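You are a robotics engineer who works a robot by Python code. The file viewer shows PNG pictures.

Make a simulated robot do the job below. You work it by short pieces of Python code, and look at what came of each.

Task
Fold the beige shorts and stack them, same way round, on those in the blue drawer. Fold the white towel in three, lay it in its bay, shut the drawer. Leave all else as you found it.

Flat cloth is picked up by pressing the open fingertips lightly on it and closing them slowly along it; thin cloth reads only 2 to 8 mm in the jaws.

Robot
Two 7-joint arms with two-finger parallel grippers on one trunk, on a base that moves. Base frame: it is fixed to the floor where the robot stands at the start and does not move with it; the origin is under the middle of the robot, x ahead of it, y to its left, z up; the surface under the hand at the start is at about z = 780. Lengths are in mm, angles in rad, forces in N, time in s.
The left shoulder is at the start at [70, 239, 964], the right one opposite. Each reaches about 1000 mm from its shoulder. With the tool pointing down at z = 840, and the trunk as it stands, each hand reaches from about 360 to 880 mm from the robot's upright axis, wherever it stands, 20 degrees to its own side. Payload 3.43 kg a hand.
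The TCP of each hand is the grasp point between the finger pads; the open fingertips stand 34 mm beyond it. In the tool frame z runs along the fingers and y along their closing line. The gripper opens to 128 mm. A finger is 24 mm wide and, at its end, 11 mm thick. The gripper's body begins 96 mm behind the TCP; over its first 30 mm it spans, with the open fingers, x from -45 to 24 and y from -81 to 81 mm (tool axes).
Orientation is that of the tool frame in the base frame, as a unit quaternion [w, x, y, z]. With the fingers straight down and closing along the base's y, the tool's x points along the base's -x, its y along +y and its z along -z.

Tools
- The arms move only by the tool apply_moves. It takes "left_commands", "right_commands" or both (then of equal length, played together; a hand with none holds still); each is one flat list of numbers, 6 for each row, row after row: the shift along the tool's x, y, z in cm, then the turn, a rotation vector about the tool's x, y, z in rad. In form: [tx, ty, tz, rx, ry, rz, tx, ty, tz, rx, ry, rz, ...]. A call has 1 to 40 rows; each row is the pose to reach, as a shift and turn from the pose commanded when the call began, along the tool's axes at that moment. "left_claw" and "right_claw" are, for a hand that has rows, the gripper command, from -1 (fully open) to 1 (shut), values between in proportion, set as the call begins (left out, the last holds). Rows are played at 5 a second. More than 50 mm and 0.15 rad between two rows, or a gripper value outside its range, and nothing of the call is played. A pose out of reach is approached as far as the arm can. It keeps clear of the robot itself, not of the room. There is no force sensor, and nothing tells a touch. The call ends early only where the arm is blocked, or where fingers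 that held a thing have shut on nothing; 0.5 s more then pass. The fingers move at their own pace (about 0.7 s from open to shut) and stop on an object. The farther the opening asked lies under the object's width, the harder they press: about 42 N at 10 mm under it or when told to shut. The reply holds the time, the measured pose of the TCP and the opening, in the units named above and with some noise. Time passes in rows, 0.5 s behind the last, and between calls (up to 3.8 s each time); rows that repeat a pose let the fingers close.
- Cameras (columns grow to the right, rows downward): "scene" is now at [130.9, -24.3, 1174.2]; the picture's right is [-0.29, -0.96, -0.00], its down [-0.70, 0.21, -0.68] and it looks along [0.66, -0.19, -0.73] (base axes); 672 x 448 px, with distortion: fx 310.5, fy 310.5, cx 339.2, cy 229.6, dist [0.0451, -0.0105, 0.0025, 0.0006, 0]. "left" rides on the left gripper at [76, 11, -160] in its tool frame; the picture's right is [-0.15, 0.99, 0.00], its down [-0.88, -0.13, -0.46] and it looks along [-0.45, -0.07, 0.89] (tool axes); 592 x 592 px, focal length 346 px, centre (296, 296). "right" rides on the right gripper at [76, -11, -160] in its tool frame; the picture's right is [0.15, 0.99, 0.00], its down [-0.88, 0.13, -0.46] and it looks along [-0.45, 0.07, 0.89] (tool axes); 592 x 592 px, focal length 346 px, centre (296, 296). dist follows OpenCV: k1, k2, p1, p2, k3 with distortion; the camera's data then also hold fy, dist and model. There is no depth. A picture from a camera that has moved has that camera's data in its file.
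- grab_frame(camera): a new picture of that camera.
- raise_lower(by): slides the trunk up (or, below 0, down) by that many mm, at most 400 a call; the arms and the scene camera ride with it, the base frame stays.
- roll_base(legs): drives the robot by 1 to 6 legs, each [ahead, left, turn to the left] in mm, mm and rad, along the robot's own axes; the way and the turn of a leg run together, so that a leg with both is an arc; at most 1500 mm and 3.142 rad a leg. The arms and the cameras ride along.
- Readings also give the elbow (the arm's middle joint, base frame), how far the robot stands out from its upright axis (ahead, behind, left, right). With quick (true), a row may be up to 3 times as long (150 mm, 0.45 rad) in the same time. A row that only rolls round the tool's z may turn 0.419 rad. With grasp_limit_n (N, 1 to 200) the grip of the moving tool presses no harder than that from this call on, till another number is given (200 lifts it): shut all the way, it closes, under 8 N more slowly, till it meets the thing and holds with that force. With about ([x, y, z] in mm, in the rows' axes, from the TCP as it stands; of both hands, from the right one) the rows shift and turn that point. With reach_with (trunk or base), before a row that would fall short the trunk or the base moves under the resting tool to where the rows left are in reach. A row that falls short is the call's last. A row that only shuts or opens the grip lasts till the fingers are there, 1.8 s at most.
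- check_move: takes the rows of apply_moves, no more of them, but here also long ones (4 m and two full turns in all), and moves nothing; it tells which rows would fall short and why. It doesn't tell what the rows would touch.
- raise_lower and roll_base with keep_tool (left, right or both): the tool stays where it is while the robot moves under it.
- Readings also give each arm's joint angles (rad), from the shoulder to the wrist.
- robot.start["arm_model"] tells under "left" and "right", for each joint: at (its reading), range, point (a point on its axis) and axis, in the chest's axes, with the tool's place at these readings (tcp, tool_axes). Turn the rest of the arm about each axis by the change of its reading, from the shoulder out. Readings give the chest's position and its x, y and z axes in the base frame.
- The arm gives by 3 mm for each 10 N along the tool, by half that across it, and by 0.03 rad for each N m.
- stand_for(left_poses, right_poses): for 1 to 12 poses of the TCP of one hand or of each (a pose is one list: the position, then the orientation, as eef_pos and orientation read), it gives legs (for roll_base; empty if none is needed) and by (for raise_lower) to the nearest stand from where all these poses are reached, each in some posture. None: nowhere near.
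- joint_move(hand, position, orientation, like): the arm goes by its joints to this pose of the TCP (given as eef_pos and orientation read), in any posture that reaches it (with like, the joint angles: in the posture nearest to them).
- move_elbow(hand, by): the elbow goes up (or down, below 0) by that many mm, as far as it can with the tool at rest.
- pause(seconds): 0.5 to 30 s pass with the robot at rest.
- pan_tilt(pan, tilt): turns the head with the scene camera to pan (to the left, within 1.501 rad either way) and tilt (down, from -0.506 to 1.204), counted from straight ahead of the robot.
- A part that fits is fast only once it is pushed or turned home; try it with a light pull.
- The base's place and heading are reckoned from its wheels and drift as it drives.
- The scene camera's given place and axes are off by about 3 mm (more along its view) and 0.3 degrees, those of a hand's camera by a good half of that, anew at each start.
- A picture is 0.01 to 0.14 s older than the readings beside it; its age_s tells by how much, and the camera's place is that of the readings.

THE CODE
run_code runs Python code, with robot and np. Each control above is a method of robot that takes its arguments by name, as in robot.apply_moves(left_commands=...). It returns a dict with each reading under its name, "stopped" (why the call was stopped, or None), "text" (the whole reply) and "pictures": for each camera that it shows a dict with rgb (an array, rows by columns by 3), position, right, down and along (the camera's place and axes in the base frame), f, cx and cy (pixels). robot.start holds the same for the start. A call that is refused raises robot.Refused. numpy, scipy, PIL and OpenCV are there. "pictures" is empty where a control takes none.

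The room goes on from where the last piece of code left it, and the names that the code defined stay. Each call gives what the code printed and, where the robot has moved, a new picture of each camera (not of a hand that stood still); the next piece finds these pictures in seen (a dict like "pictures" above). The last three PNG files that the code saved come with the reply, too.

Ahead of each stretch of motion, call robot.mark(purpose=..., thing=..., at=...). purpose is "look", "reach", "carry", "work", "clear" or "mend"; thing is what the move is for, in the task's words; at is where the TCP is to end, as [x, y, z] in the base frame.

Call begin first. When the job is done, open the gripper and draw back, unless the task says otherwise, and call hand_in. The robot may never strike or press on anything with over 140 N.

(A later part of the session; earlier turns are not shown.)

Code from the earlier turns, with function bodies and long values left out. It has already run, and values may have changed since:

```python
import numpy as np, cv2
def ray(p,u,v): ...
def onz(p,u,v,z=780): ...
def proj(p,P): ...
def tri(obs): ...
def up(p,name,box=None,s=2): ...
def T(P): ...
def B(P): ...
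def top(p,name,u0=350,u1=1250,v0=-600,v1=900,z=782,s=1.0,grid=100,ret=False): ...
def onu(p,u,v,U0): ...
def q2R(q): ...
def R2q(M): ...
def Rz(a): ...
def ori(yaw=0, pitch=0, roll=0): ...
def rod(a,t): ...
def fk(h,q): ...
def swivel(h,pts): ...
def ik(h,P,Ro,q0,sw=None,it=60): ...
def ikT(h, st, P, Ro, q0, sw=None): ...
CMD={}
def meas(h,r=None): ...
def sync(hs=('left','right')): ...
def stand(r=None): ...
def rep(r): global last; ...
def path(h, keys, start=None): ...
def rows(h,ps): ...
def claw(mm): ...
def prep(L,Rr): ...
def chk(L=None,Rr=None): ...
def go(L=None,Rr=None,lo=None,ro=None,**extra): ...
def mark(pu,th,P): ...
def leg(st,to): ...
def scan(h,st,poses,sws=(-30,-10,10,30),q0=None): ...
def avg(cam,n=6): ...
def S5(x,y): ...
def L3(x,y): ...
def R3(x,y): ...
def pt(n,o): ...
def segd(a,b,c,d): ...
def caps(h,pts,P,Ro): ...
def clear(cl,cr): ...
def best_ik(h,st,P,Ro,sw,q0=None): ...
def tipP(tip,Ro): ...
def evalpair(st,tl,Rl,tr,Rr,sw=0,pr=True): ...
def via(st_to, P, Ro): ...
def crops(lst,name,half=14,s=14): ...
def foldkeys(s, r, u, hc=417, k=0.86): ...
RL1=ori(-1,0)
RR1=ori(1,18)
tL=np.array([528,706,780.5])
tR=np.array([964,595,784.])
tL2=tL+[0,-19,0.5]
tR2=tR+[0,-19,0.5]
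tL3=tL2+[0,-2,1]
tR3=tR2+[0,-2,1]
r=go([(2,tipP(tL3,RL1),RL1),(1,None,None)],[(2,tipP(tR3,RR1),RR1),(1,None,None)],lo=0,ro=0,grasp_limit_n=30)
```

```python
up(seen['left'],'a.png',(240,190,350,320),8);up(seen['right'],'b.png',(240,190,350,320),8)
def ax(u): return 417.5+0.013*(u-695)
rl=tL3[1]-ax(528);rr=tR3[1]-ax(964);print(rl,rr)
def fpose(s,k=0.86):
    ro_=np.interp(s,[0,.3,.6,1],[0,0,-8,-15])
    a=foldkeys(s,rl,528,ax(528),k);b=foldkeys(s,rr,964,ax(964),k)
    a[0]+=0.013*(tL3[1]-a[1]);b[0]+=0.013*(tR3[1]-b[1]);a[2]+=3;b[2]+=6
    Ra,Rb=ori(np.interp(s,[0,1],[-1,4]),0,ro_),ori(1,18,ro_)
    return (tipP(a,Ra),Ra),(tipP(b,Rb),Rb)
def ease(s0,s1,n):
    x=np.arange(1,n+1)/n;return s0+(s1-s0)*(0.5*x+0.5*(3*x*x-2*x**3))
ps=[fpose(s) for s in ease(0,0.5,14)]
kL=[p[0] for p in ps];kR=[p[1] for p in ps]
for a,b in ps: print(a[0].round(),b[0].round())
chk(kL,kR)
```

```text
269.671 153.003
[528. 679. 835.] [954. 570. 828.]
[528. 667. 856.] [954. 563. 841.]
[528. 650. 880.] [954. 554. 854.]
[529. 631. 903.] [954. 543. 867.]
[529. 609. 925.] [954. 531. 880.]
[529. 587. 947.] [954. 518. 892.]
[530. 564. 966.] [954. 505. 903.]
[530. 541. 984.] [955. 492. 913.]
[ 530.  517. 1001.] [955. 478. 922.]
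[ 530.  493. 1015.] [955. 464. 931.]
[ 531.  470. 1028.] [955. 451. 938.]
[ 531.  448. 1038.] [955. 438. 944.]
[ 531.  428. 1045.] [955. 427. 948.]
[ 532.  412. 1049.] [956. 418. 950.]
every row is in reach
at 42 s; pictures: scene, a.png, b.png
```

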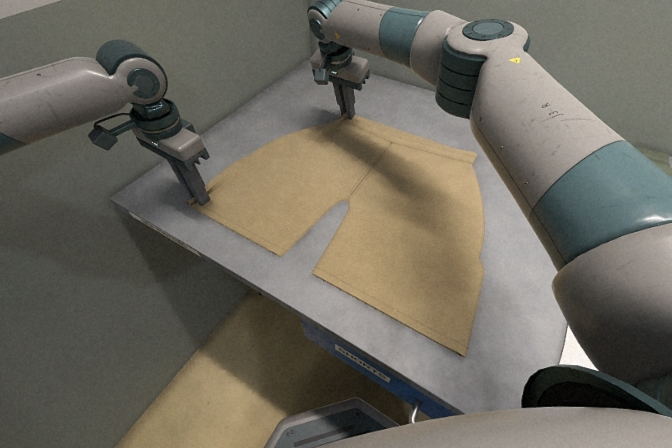

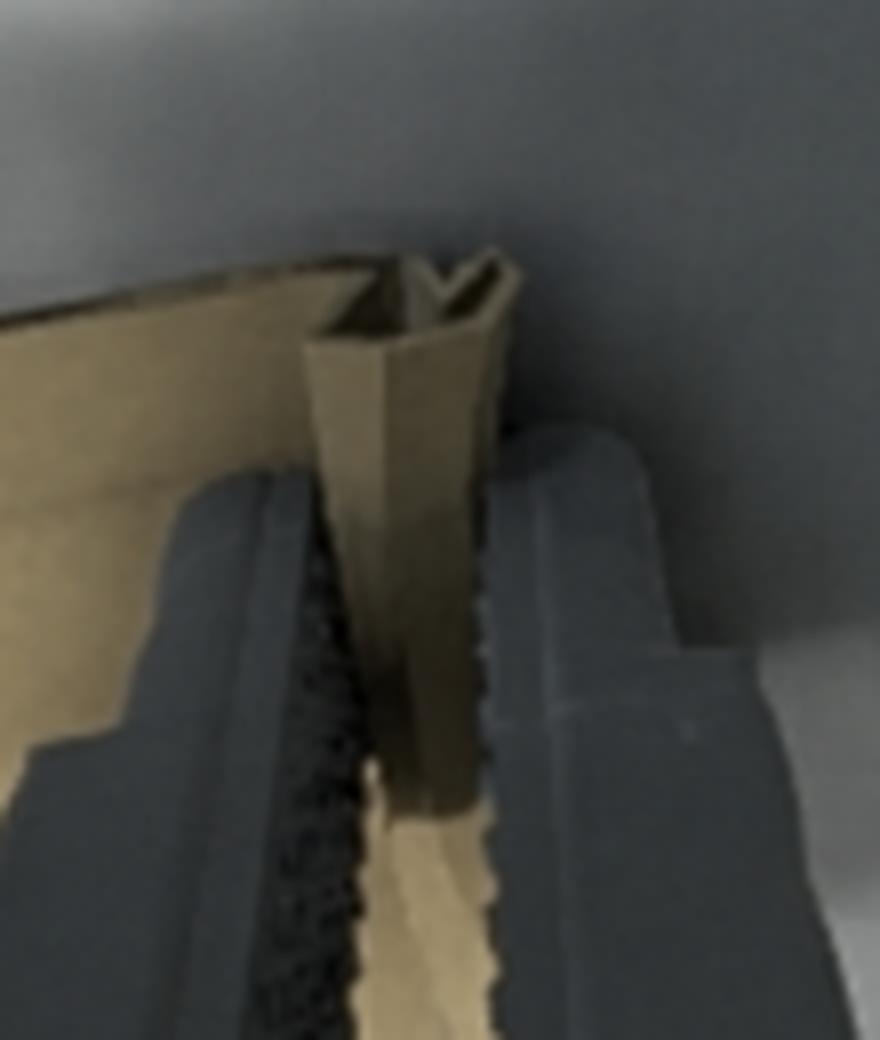

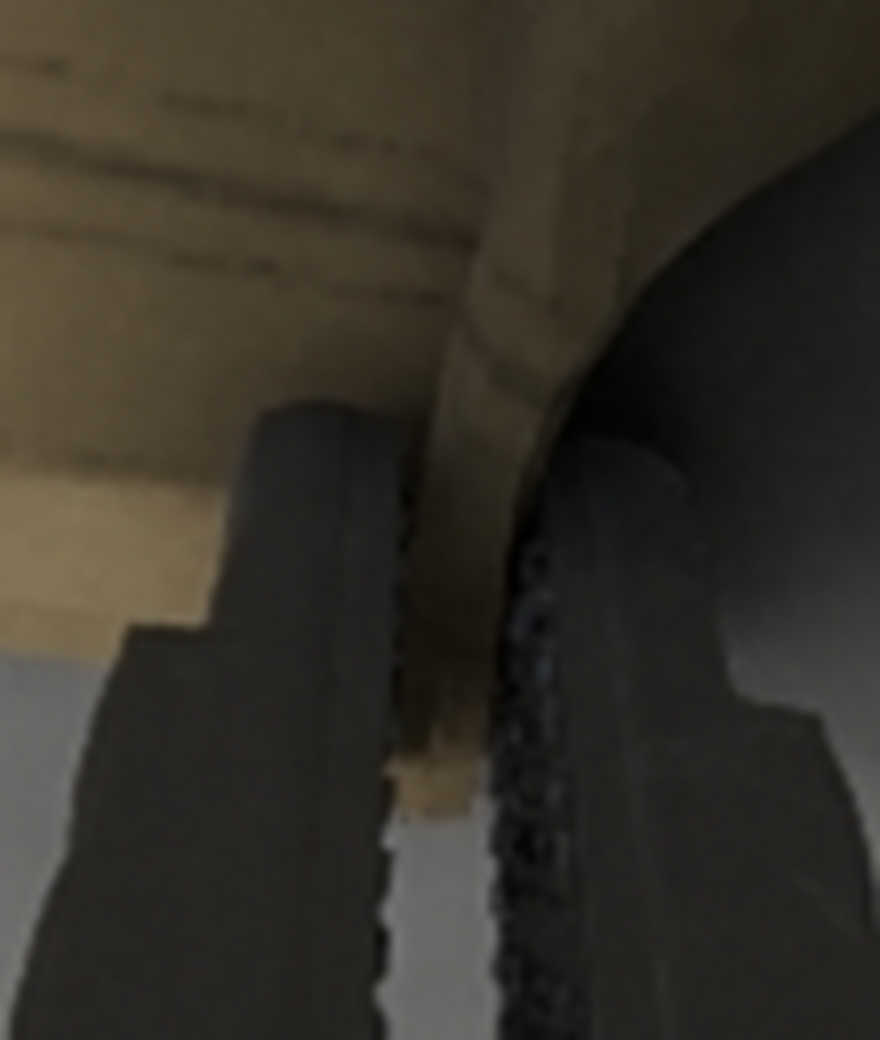

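```python
mark("work","beige shorts, fold left leg over right",kL[-1][0])
r=go(kL,kR)
for st in [(190,10,38,1081),(190,30,38,1081),(196,40,36,1081)]:
  for s in (0.5,0.97):
    a,b=fpose(s);evalpair(st,a[0]+34*a[1][:,2],a[1],b[0]+34*b[1][:,2],b[1],sw=3)
```

```text
t 45.6 stopped None stand [ 195.7  112.4   45.9 1083. ] out [780.0, 300.0, 350.0, 580.0]
  left [ 531.5  412.4 1048.2] dev [-0.1  0.2 -0.6] ang 0.003 open 10.6 elb [ 314.  646. 1241.] q [ 1.94  0.18 -1.4   1.9   1.94 -1.74  0.99]
  right [956.3 417.  949.1] dev [ 0.8 -0.7 -0.7] ang 0.003 open 7.9 elb [ 835.   58. 1145.] q [ 1.76  0.73 -1.63  1.46 -1.75  1.54 -1.64]
["left joints allow a turn about the tool's z of: [4.014, -2.793]", "right joints allow a turn about the tool's z of: [4.712, -1.222]"]
(190, 10, 38, 1081) L e0 m0.23 q[ 1.9  0.5 -1.5  1.9  1.9 -1.8  0.8] R e0 m0.53 q[ 1.7  0.2 -1.6  0.8 -1.7  1.5 -1.9] wall 180 clr 217
(190, 10, 38, 1081) L e0 m0.24 q[ 1.6 -0.2 -1.6  2.   1.6 -1.8  1.6] R e0 m0.80 q[ 1.6  0.7 -1.6  1.5 -1.9  1.2 -1.7] wall 362 clr 103
(190, 30, 38, 1081) L e0 m0.23 q[ 1.9  0.5 -1.5  1.9  1.9 -1.8  0.9] R e0 m0.52 q[ 1.7  0.3 -1.6  0.9 -1.7  1.5 -1.8] wall 166 clr 224
(190, 30, 38, 1081) L e0 m0.20 q[ 1.6 -0.2 -1.6  2.   1.6 -1.8  1.6] R e0 m0.80 q[ 1.6  0.8 -1.6  1.6 -1.9  1.2 -1.7] wall 361 clr 91
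(196, 40, 36, 1081) L e0 m0.23 q[ 1.9  0.5 -1.5  2.   1.9 -1.8  0.9] R e0 m0.52 q[ 1.7  0.2 -1.6  0.9 -1.7  1.5 -1.8] wall 153 clr 224
(196, 40, 36, 1081) L e0 m0.21 q[ 1.6 -0.2 -1.6  2.   1.6 -1.8  1.7] R e0 m0.80 q[ 1.6  0.7 -1.6  1.6 -1.9  1.2 -1.7] wall 359 clr 89
at 46 s; pictures: scene, right, left
```

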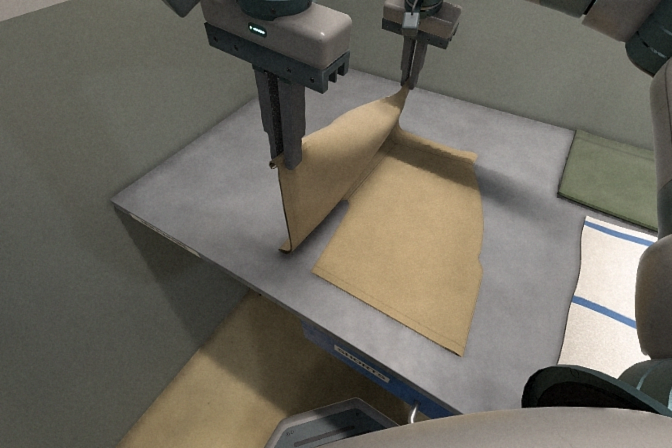

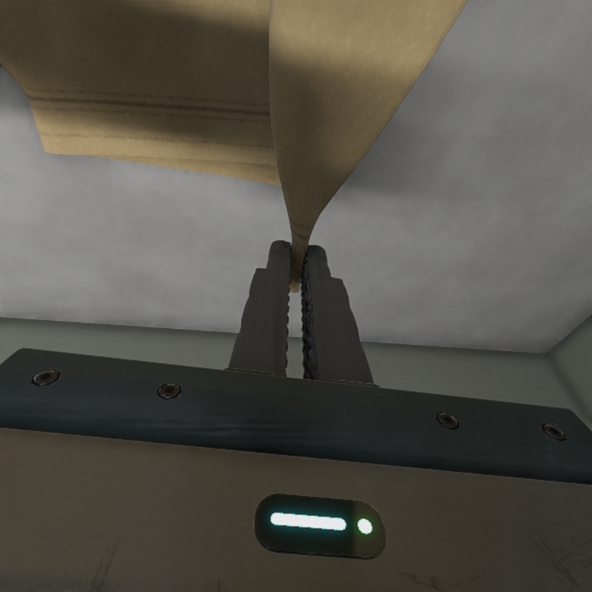

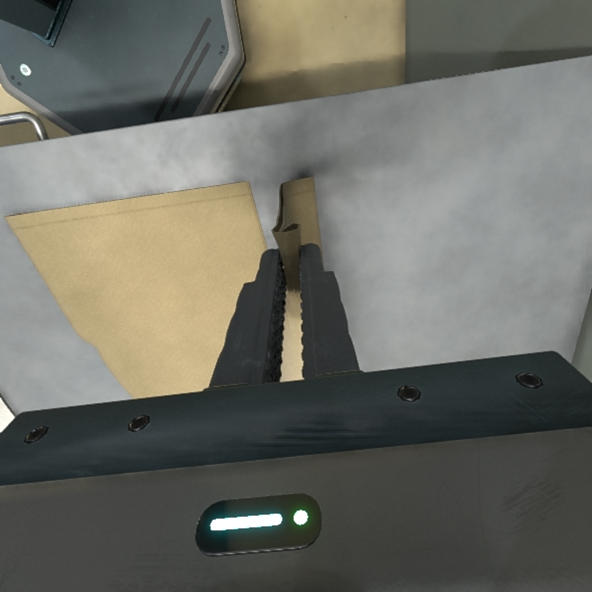

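```python
lapex=seen['left']
lg=leg(stand(),(190,28,38));print(lg)
r=robot.roll_base(legs=[lg],keep_tool="both");rep(r);sync()
```

```text
[-60.7, -59.0, -0.1383]
t 48.8 stopped None stand [ 192.9   33.4   37.8 1083.5] out [870.0, 300.0, 470.0, 400.0]
  left [ 533.6  412.5 1047.4] dev [ 2.   0.4 -1.4] ang 0.004 open 10.6 elb [ 292.  619. 1221.] q [ 1.91  0.46 -1.43  1.94  1.9  -1.8   0.88]
  right [957.7 415.6 948.3] dev [ 2.2 -2.  -1.5] ang 0.008 open 7.9 elb [ 773.   70. 1144.] q [ 1.72  0.28 -1.61  0.96 -1.74  1.48 -1.82]
at 49 s; pictures: scene
```

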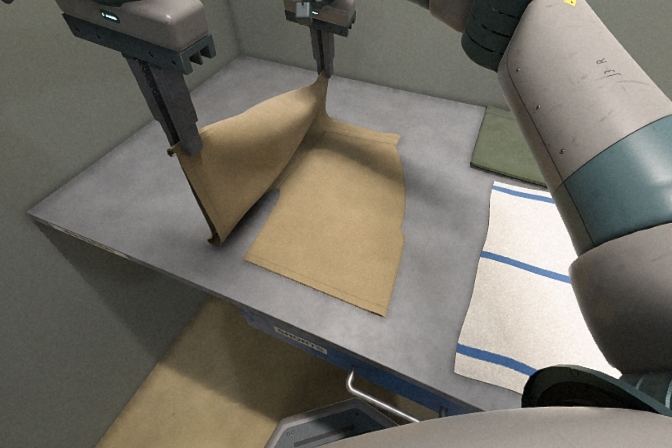

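```python
sc6=avg('scene');l7=avg('left',3);r7=avg('right',3)
top(sc6,'a.png',400,1100,-100,600,z=784,s=1.8,grid=50)
top(l7,'b.png',400,800,50,600,z=784,s=2.5,grid=50)
top(r7,'c.png',760,1100,100,600,z=784,s=2.5,grid=50)
```

```text
at 50 s; pictures: a.png, b.png, c.png
```

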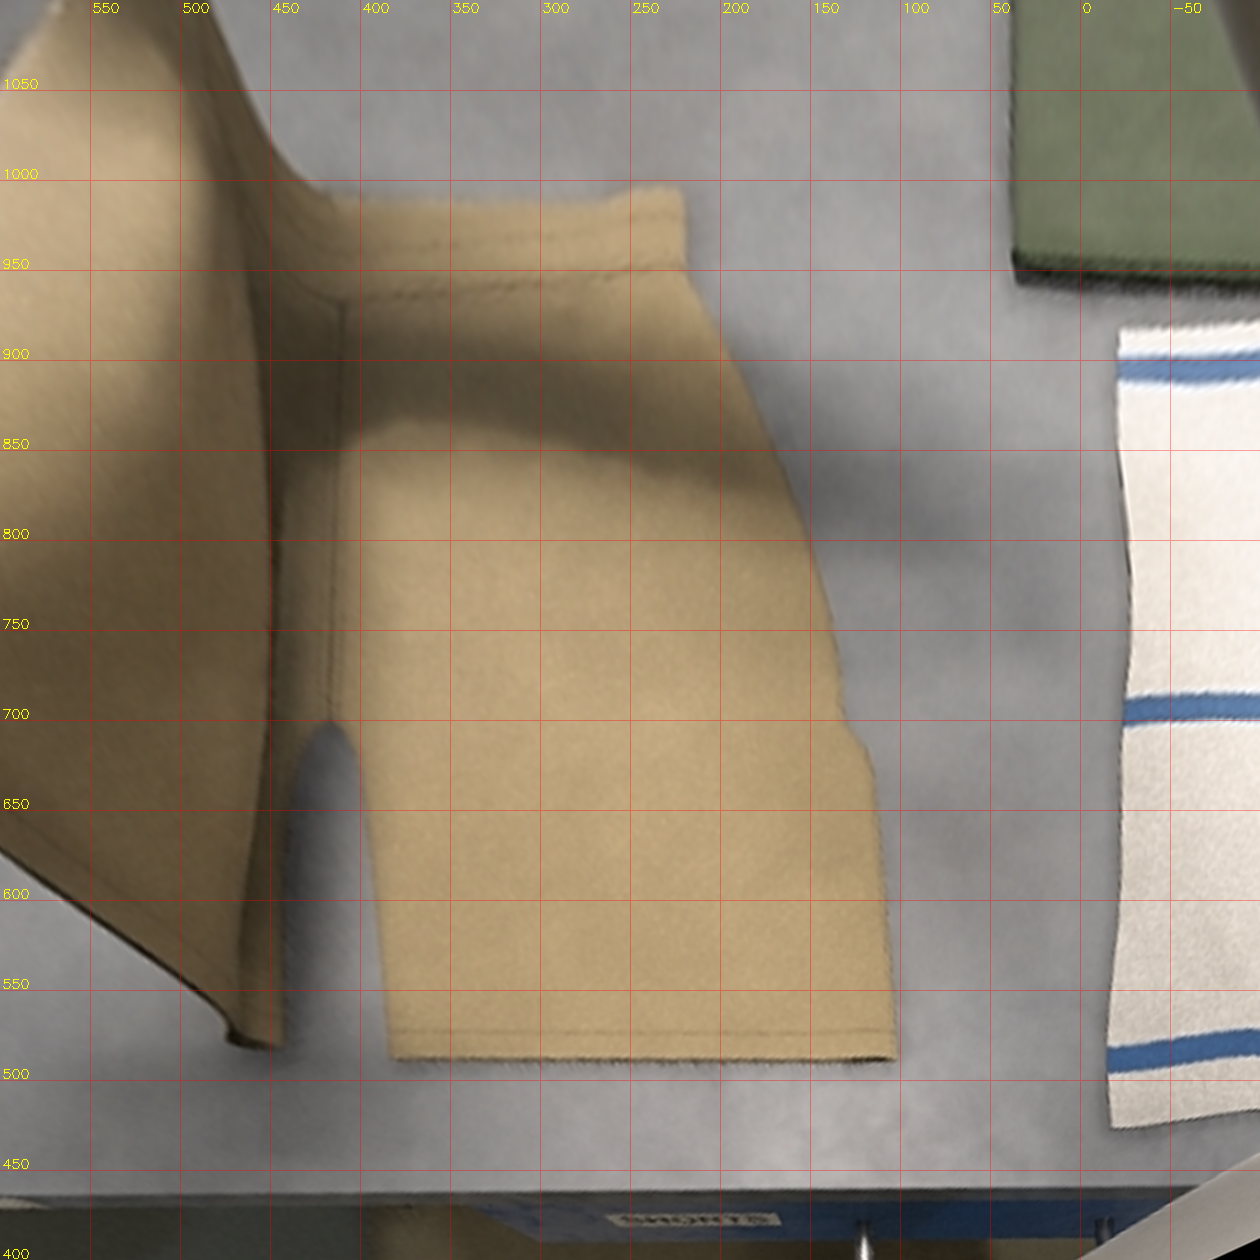

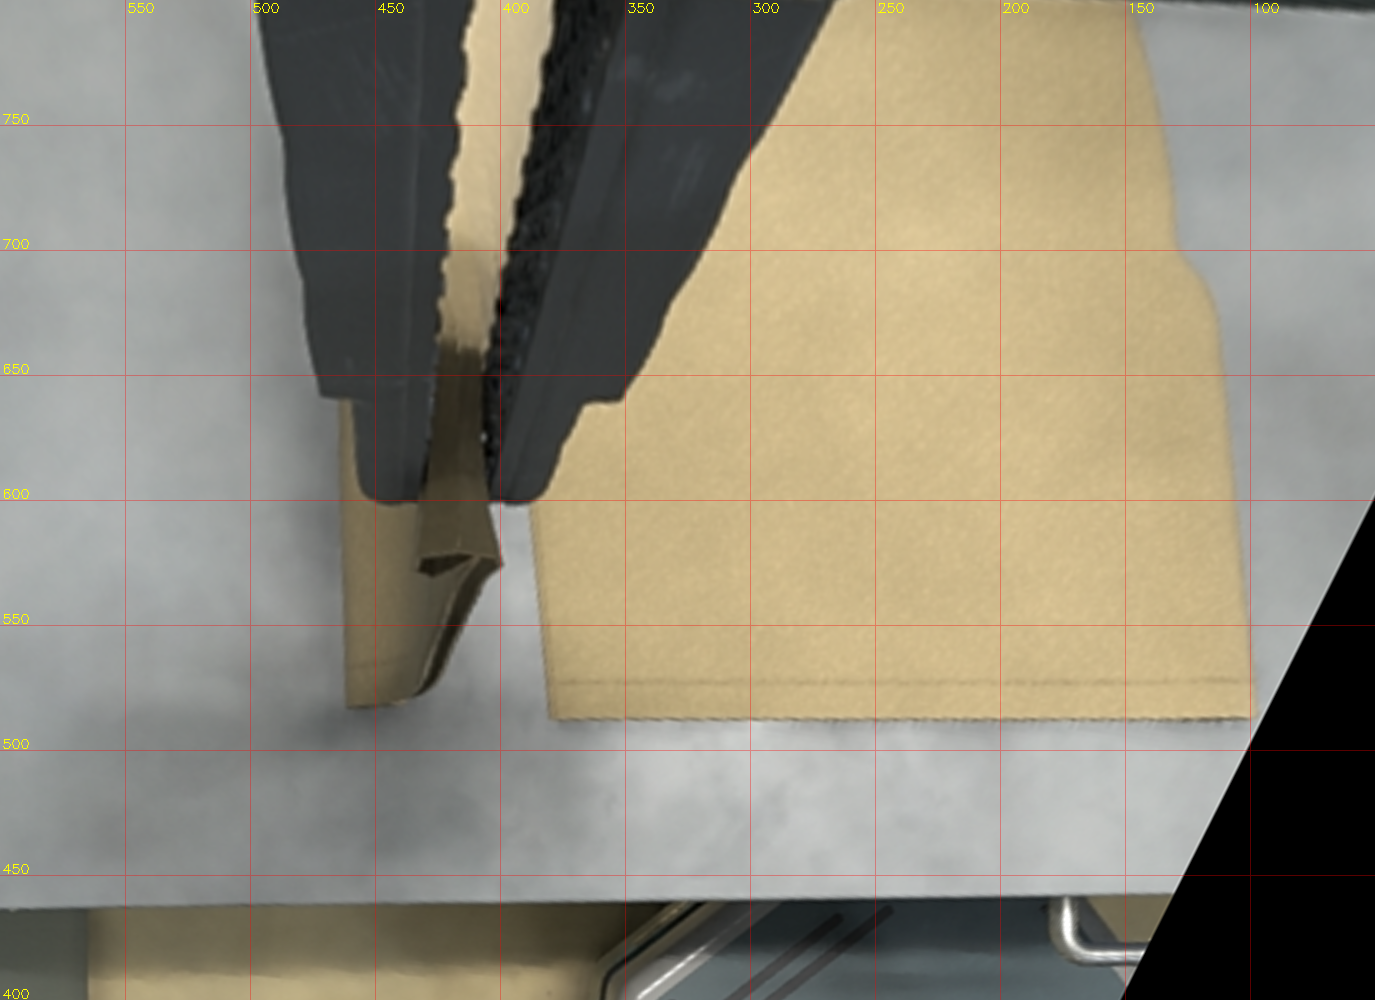

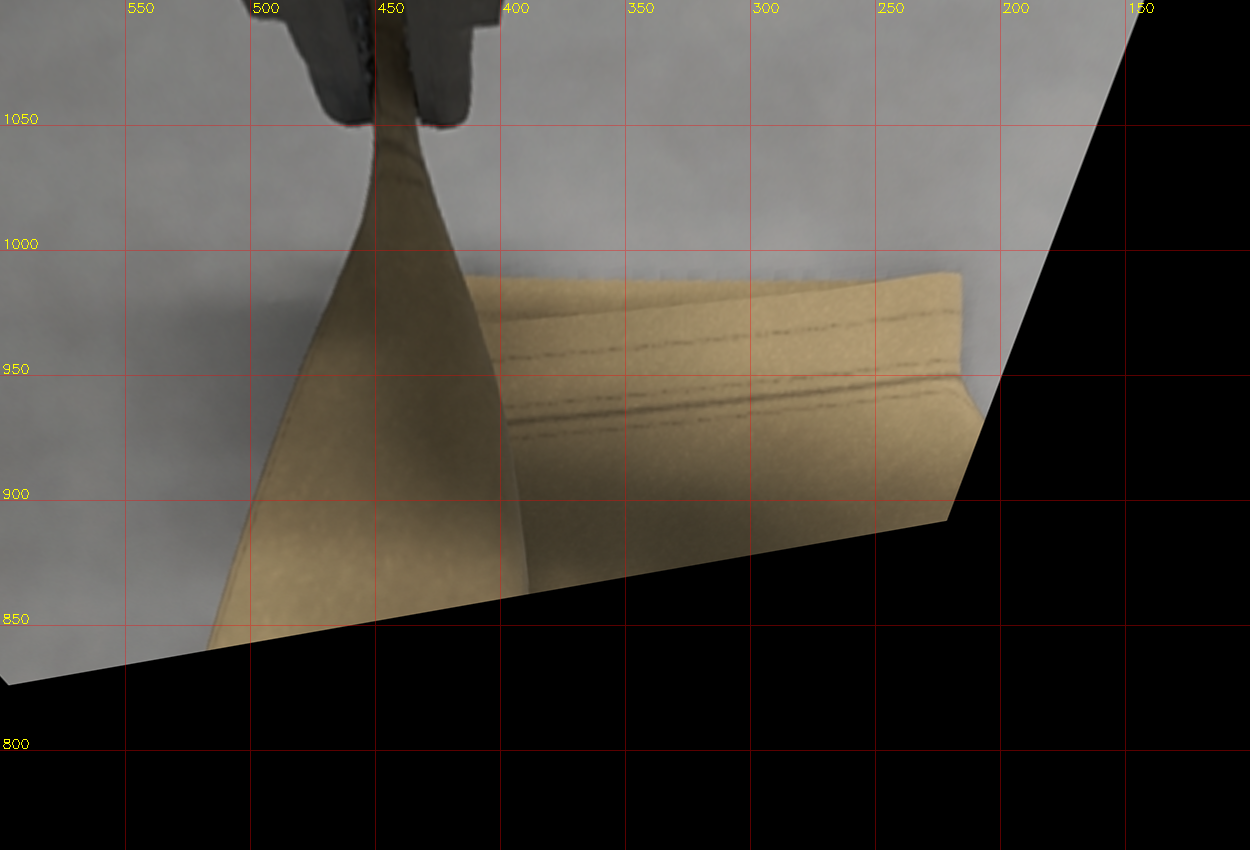

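```python
def second(s,h):
    P,Ro=CMD[h];t0=P+34*Ro[:,2]
    te=np.array([539,143,797.]) if h=='left' else np.array([971,258,808.])
    a=np.pi/2*s;c,sn=np.sin(a),np.cos(a);n=1.55
    rad=(c**n+max(sn,0)**n)**(-1/n);x,y=rad*c,rad*sn
    t=np.array([t0[0]+(te[0]-t0[0])*x,t0[1]+(te[1]-t0[1])*x,te[2]+(t0[2]-te[2])*y])
    ro_=np.interp(s,[0,.4,1],[-5.3,-8,-2])
    Ro=ori(np.interp(s,[0,1],[1.5,3]),0,ro_) if h=='left' else ori(np.interp(s,[0,1],[1,-1]),18,ro_)
    return tipP(t,Ro),Ro
ss=ease(0,1,15)
kL=[second(s,'left') for s in ss];kR=[second(s,'right') for s in ss]
chk(kL,kR)
mark("work","beige shorts, fold left leg over right",kL[-1][0])
r=go(kL,kR)
```

```text
every row is in reach
t 53.5 stopped None stand [ 192.9   33.4   37.8 1083.8] out [780.0, 300.0, 300.0, 550.0]
  left [538.7 140.8 830.6] dev [-0.4 -1.  -0.4] ang 0.006 open 10.6 elb [ 477.  458. 1130.] q [ 1.69 -0.1  -1.71  2.06  1.6  -1.42  1.54]
  right [960.1 256.  840.4] dev [-0.4 -1.   0.1] ang 0.005 open 7.7 elb [ 818.  -84. 1094.] q [ 1.61  0.66 -1.68  1.48 -1.85  1.44 -1.61]
["left joints allow a turn about the tool's z of: [4.538, -1.396]", "right joints allow a turn about the tool's z of: [5.061, -1.396]"]
at 53 s; pictures: scene, right, left
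```

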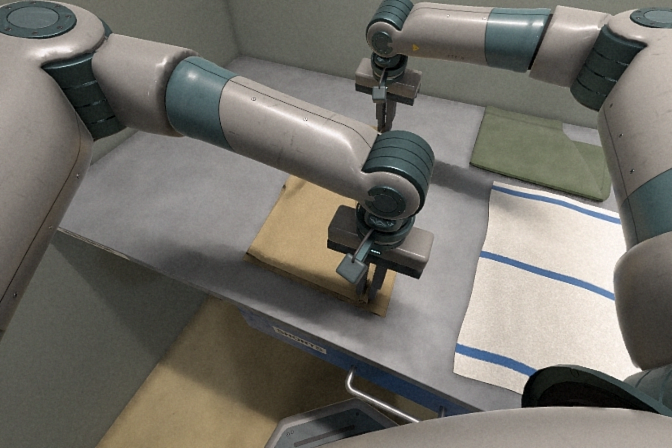

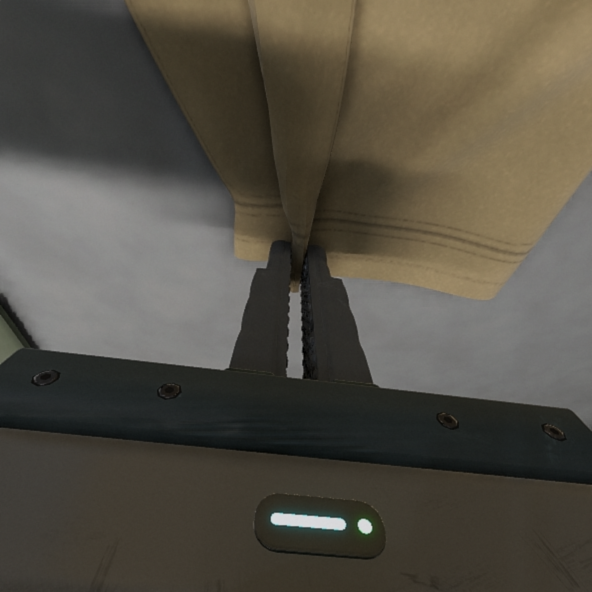

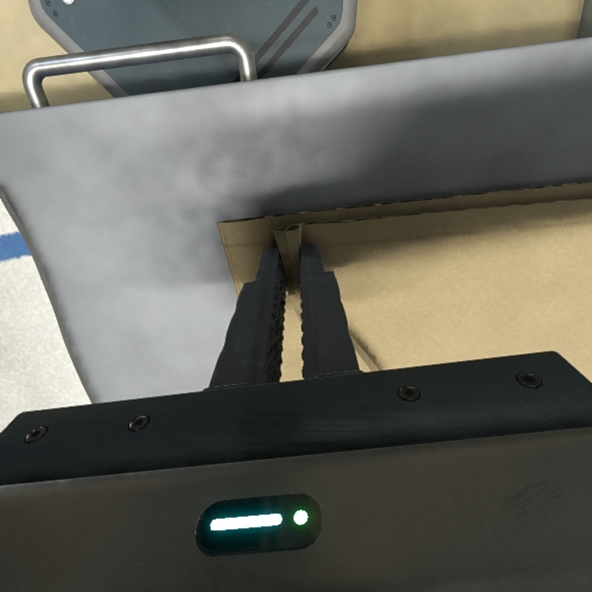

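```python
l8=avg('left',3);r8=avg('right',3);sc8=avg('scene',3)
top(l8,'a.png',440,720,50,430,z=787,s=3.5,grid=50)
top(r8,'b.png',780,1050,100,480,z=790,s=3.5,grid=50)
top(sc8,'c.png',400,1100,-100,600,z=787,s=1.6,grid=50)
```

```text
at 53 s; pictures: a.png, b.png, c.png
```

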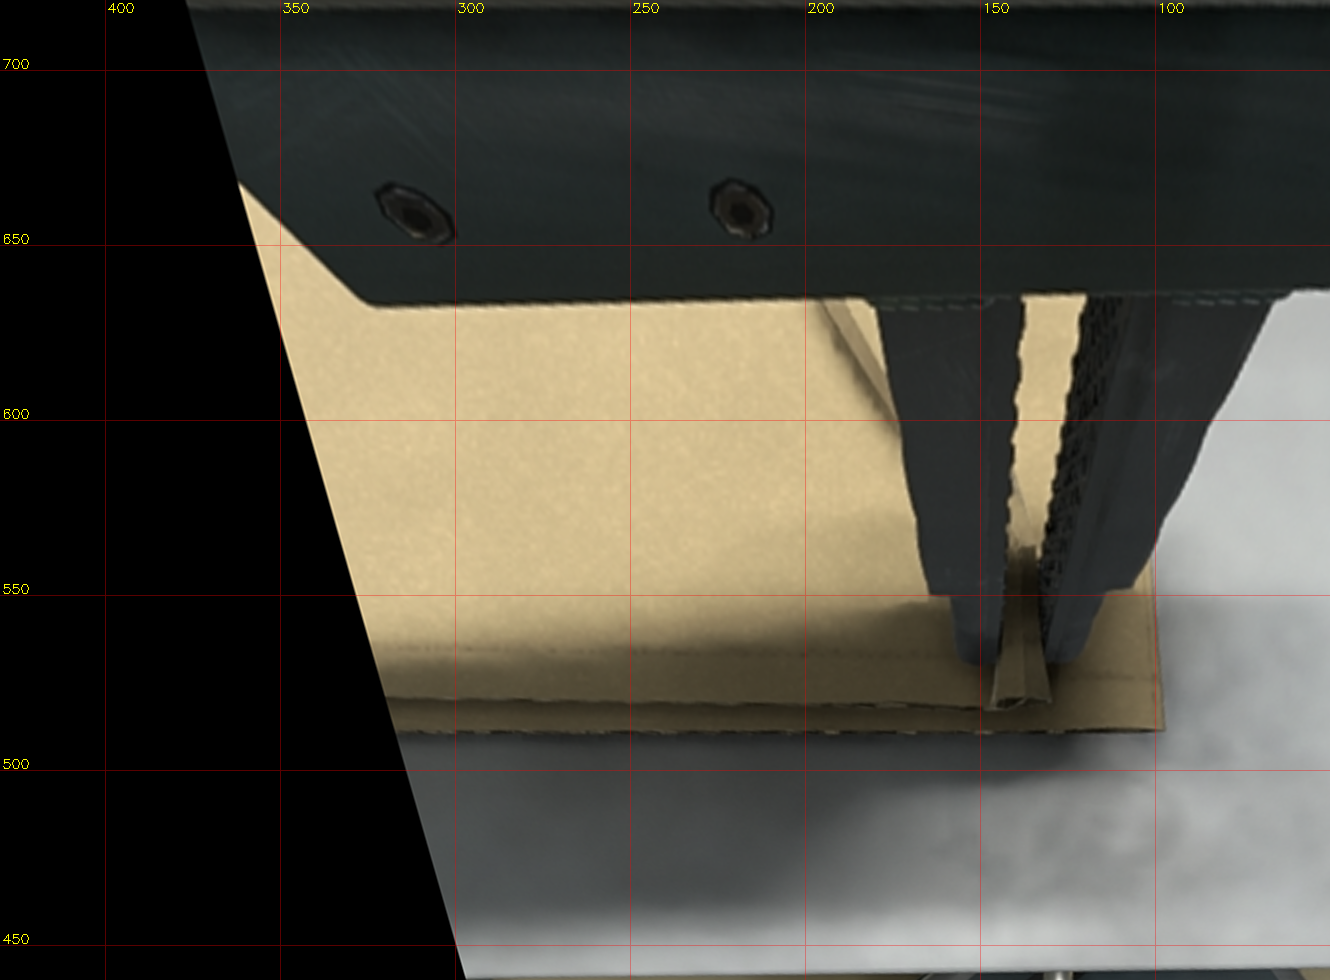

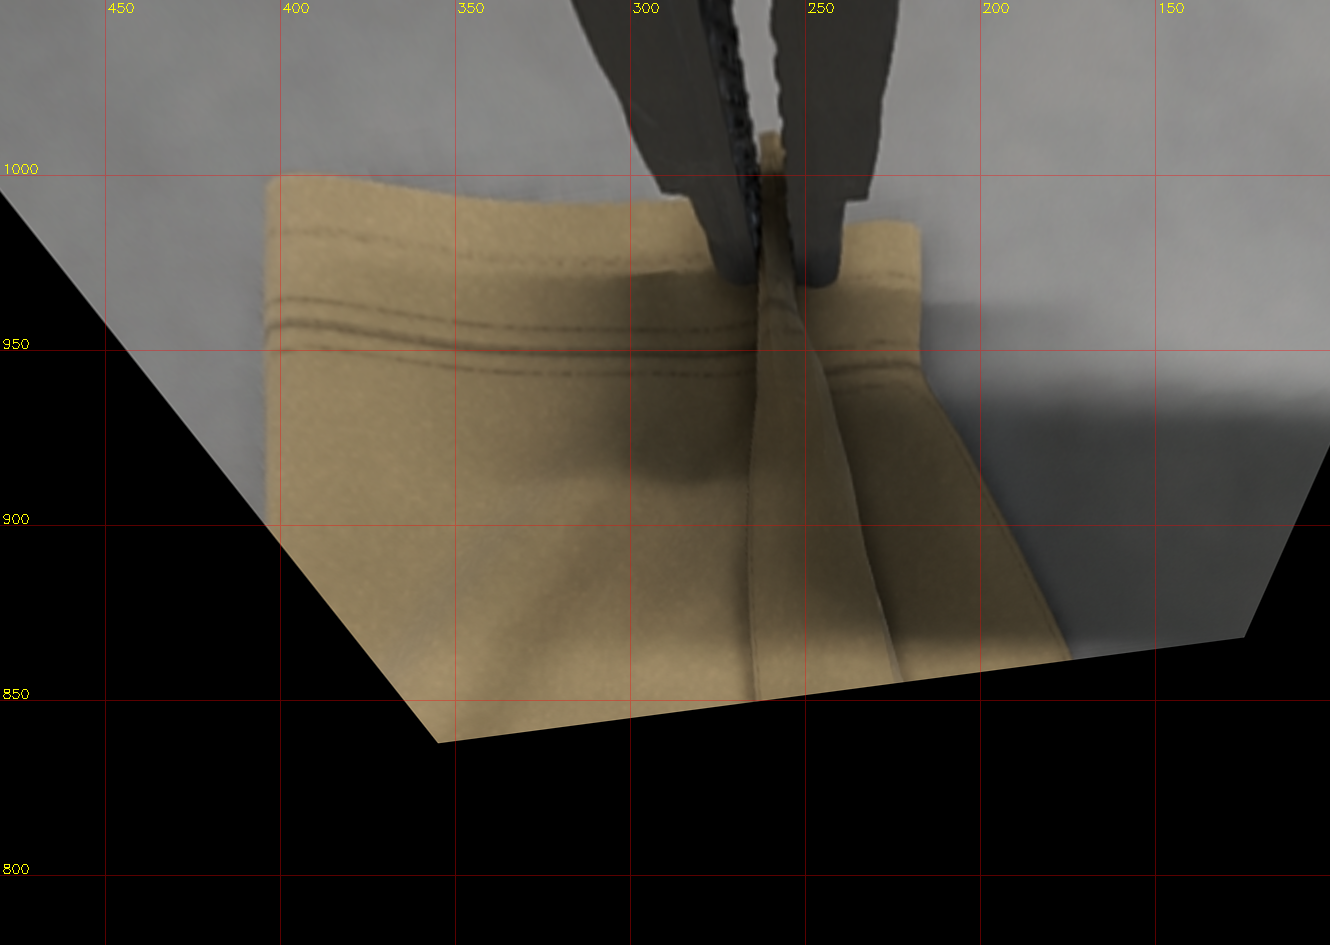

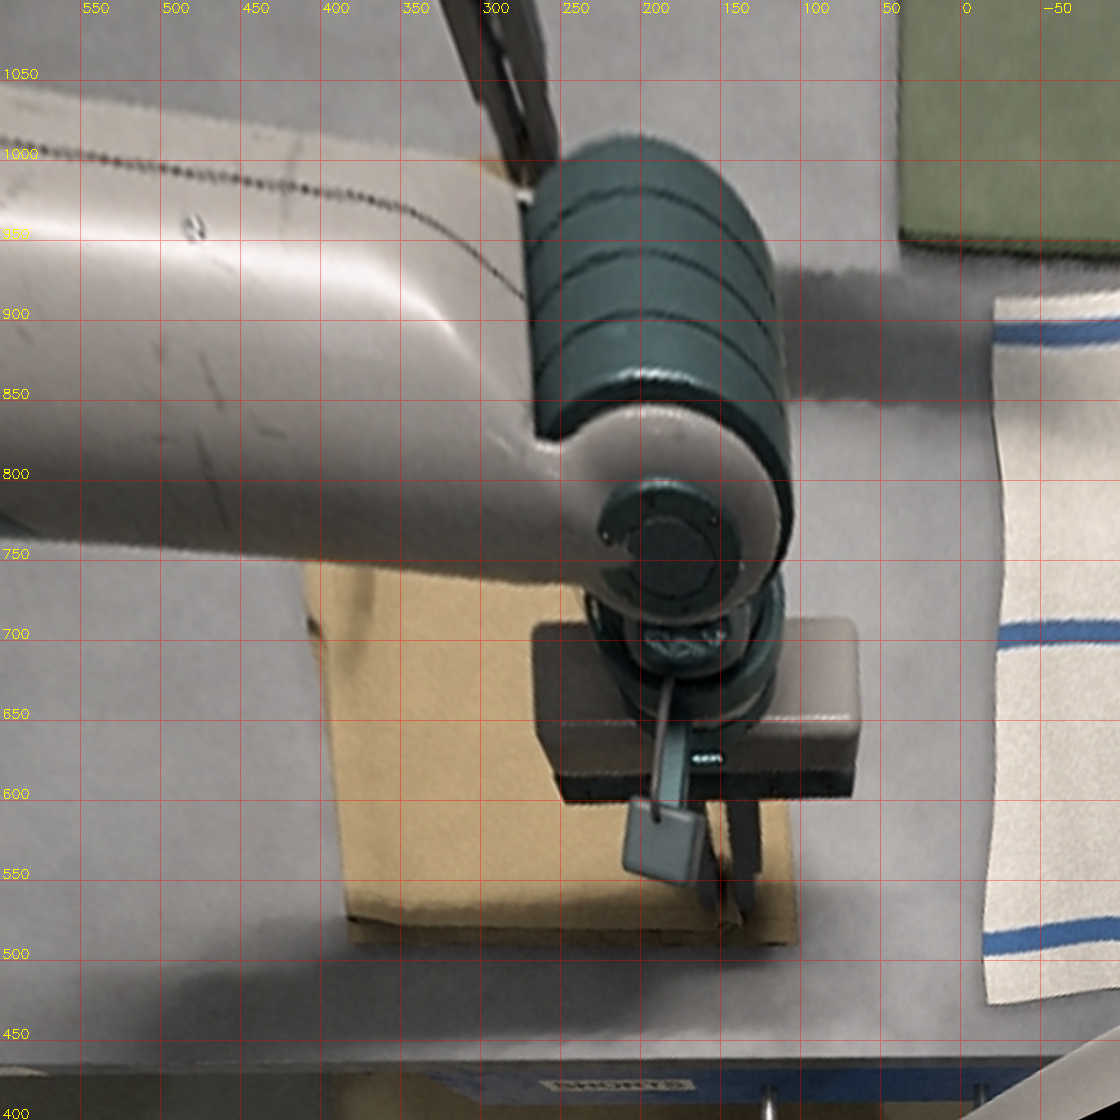

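```python
RLe=ori(3,0,2);RRe=ori(-1,18,2)
eL=np.array([535,142,794.]);eR=np.array([967,258,804.])
r=go([(3,tipP(eL,RLe),RLe)],[(3,tipP(eR,RRe),RRe)])
mark("clear","beige shorts",tipP(eL,RLe))
r=go([(2,None,None)],[(2,None,None)],lo=110,ro=110)
```

```text
t 54.8 stopped None stand [ 192.9   33.4   37.8 1083.7] out [780.0, 300.0, 300.0, 540.0]
  left [535.2 142.2 828. ] dev [ 0.2 -1.   0. ] ang 0.007 open 10.6 elb [ 468.  476. 1119.] q [ 1.66 -0.06 -1.7   2.09  1.58 -1.38  1.53]
  right [956.4 258.2 836.5] dev [-0.1 -1.2  0.2] ang 0.004 open 7.7 elb [ 816.  -65. 1096.] q [ 1.61  0.61 -1.7   1.44 -1.85  1.49 -1.6 ]
["left joints allow a turn about the tool's z of: [4.363, -1.396]", "right joints allow a turn about the tool's z of: [4.887, -1.396]"]
t 55.9 stopped None stand [ 192.9   33.4   37.8 1083.7] out [800.0, 300.0, 300.0, 540.0]
  left [535.4 142.2 828.4] dev [ 0.5 -1.   0.4] ang 0.008 open 109.6 elb [ 468.  476. 1119.] q [ 1.66 -0.06 -1.7   2.08  1.59 -1.38  1.52]
  right [956.  257.9 836.6] dev [-0.5 -1.5  0.3] ang 0.001 open 109.8 elb [ 817.  -66. 1096.] q [ 1.61  0.61 -1.7   1.44 -1.84  1.49 -1.61]
["left joints allow a turn about the tool's z of: [4.363, -1.396]", "right joints allow a turn about the tool's z of: [4.887, -1.396]"]
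at 56 s; pictures: scene, right, left
```

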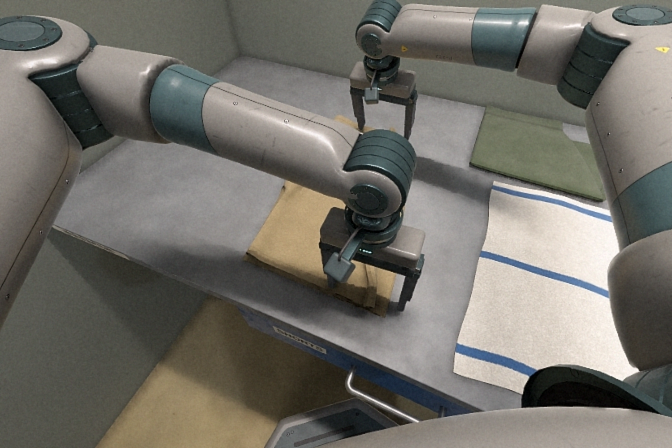

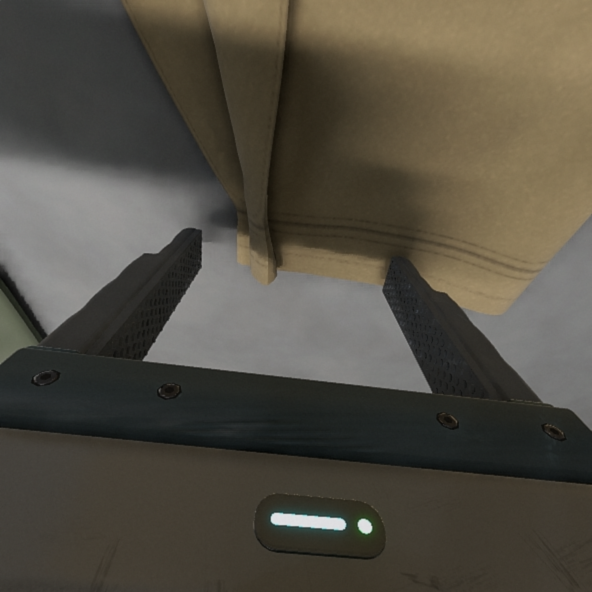

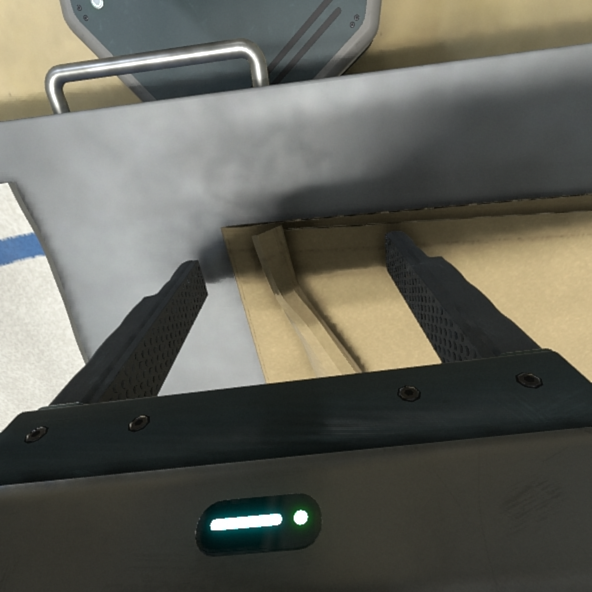

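```python
l9=avg('left',3);r9=avg('right',3)
top(l9,'a.png',470,660,50,300,z=790,s=5,grid=25)
top(r9,'b.png',820,1030,140,420,z=792,s=4.5,grid=25)
up(avg('scene',3),'c.png',(300,240,440,340),8)
```

```text
at 56 s; pictures: a.png, b.png, c.png
```

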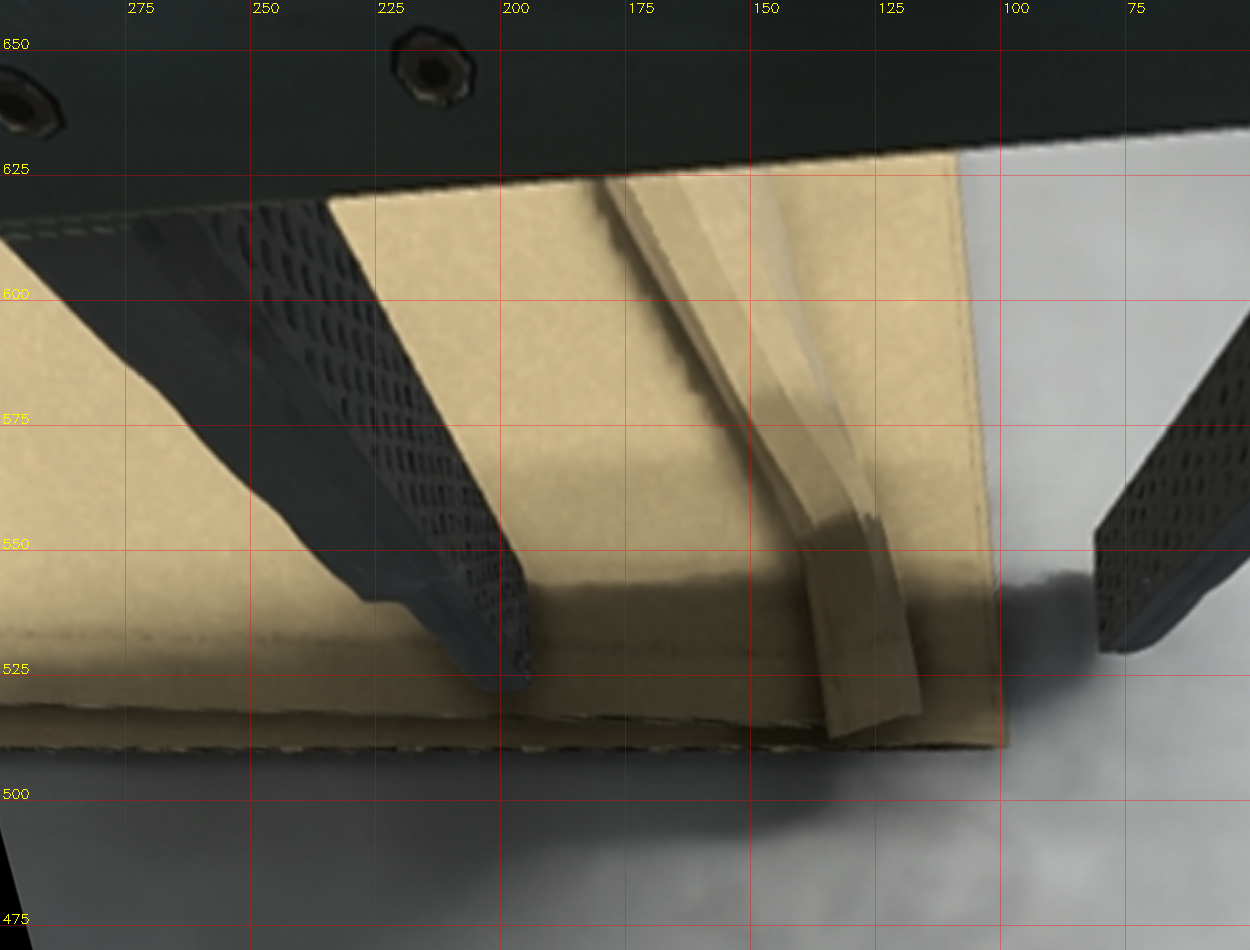

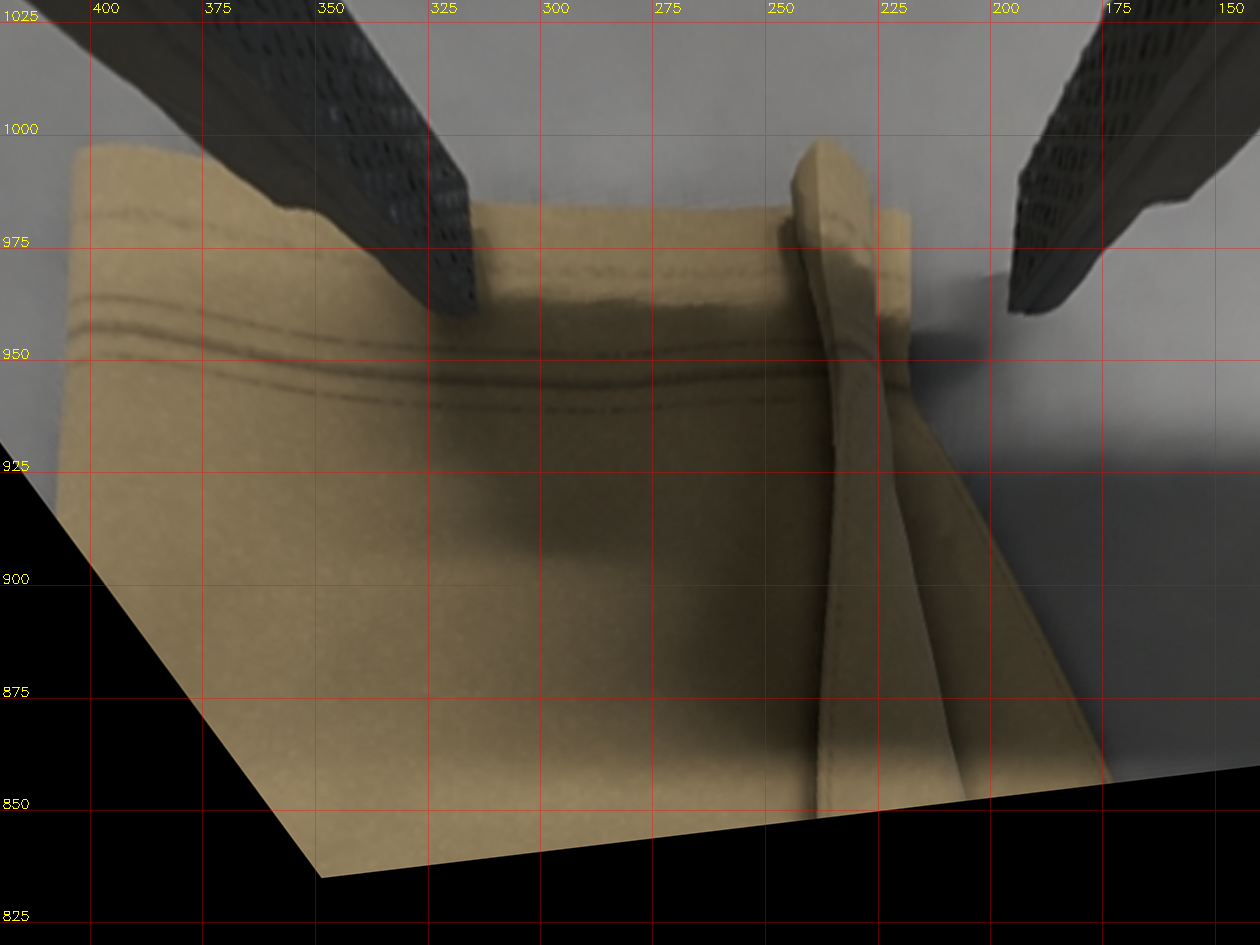

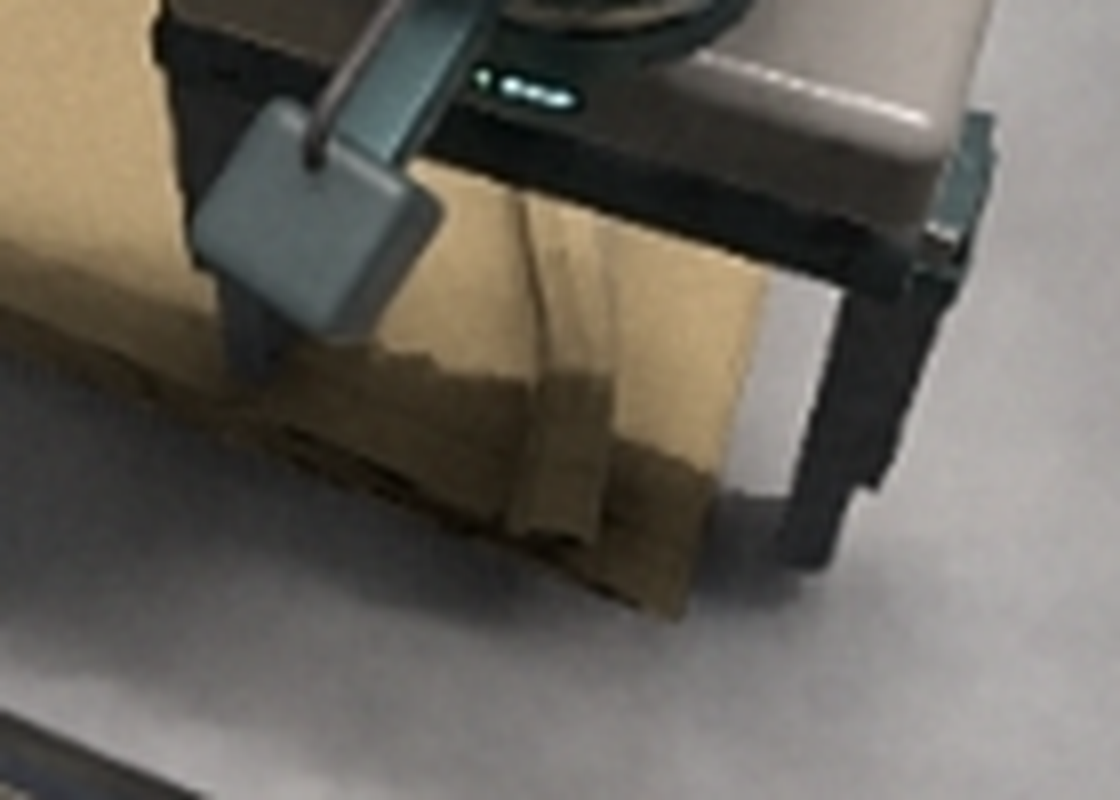

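```python
Rb=ori(-10,0,4)
def finger_pose(tipface,Ro,op,side):
    # TCP for a finger's inner tip edge at tipface; side=+1: finger on the tool's +y side
    return np.array(tipface,float)-34*Ro[:,2]-side*op/2*Ro[:,1]
Pb=finger_pose((752,250,792),Rb,110,+1);print(Pb,Rb[:,1])
mark("work","beige shorts, smooth the turned-back seam",Pb)
kR=[(3,CMD['right'][0]+[-15,0,32],None),(7,Pb+[15,0,25],Rb),(3,Pb,Rb)]
kL=[(3,CMD['left'][0]+[0,12,45],None),(10,(580,490,950),ori(-52,0))]
chk(kL,kR)
r=go(kL,kR,lo=110)
```

```text
[742.884 198.303 829.754] [ 0.173  0.982 -0.07 ]
STEP TOO BIG left 49.70717426314301 0.14215637895588204
every row is in reach
STEP TOO BIG left 49.70717426314301 0.14215637895588204
t 59.8 stopped None stand [ 192.9   33.4   37.8 1083.2] out [660.0, 300.0, 500.0, 570.0]
  left [580.4 488.7 950.6] dev [ 0.4 -1.3  0.6] ang 0.005 open 109.6 elb [ 279.  645. 1147.] q [ 1.73  0.54 -1.51  1.78  1.73 -1.68 -0.31]
  right [742.1 197.6 829.9] dev [-0.8 -0.7  0.1] ang 0.006 open 109.8 elb [ 820. -117. 1083.] q [ 1.57  0.74 -1.62  1.98 -1.56  1.59 -1.06]
["left joints allow a turn about the tool's z of: [2.618, -3.316]", "right joints allow a turn about the tool's z of: [4.014, -1.92]"]
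at 60 s; pictures: scene, right, left
```

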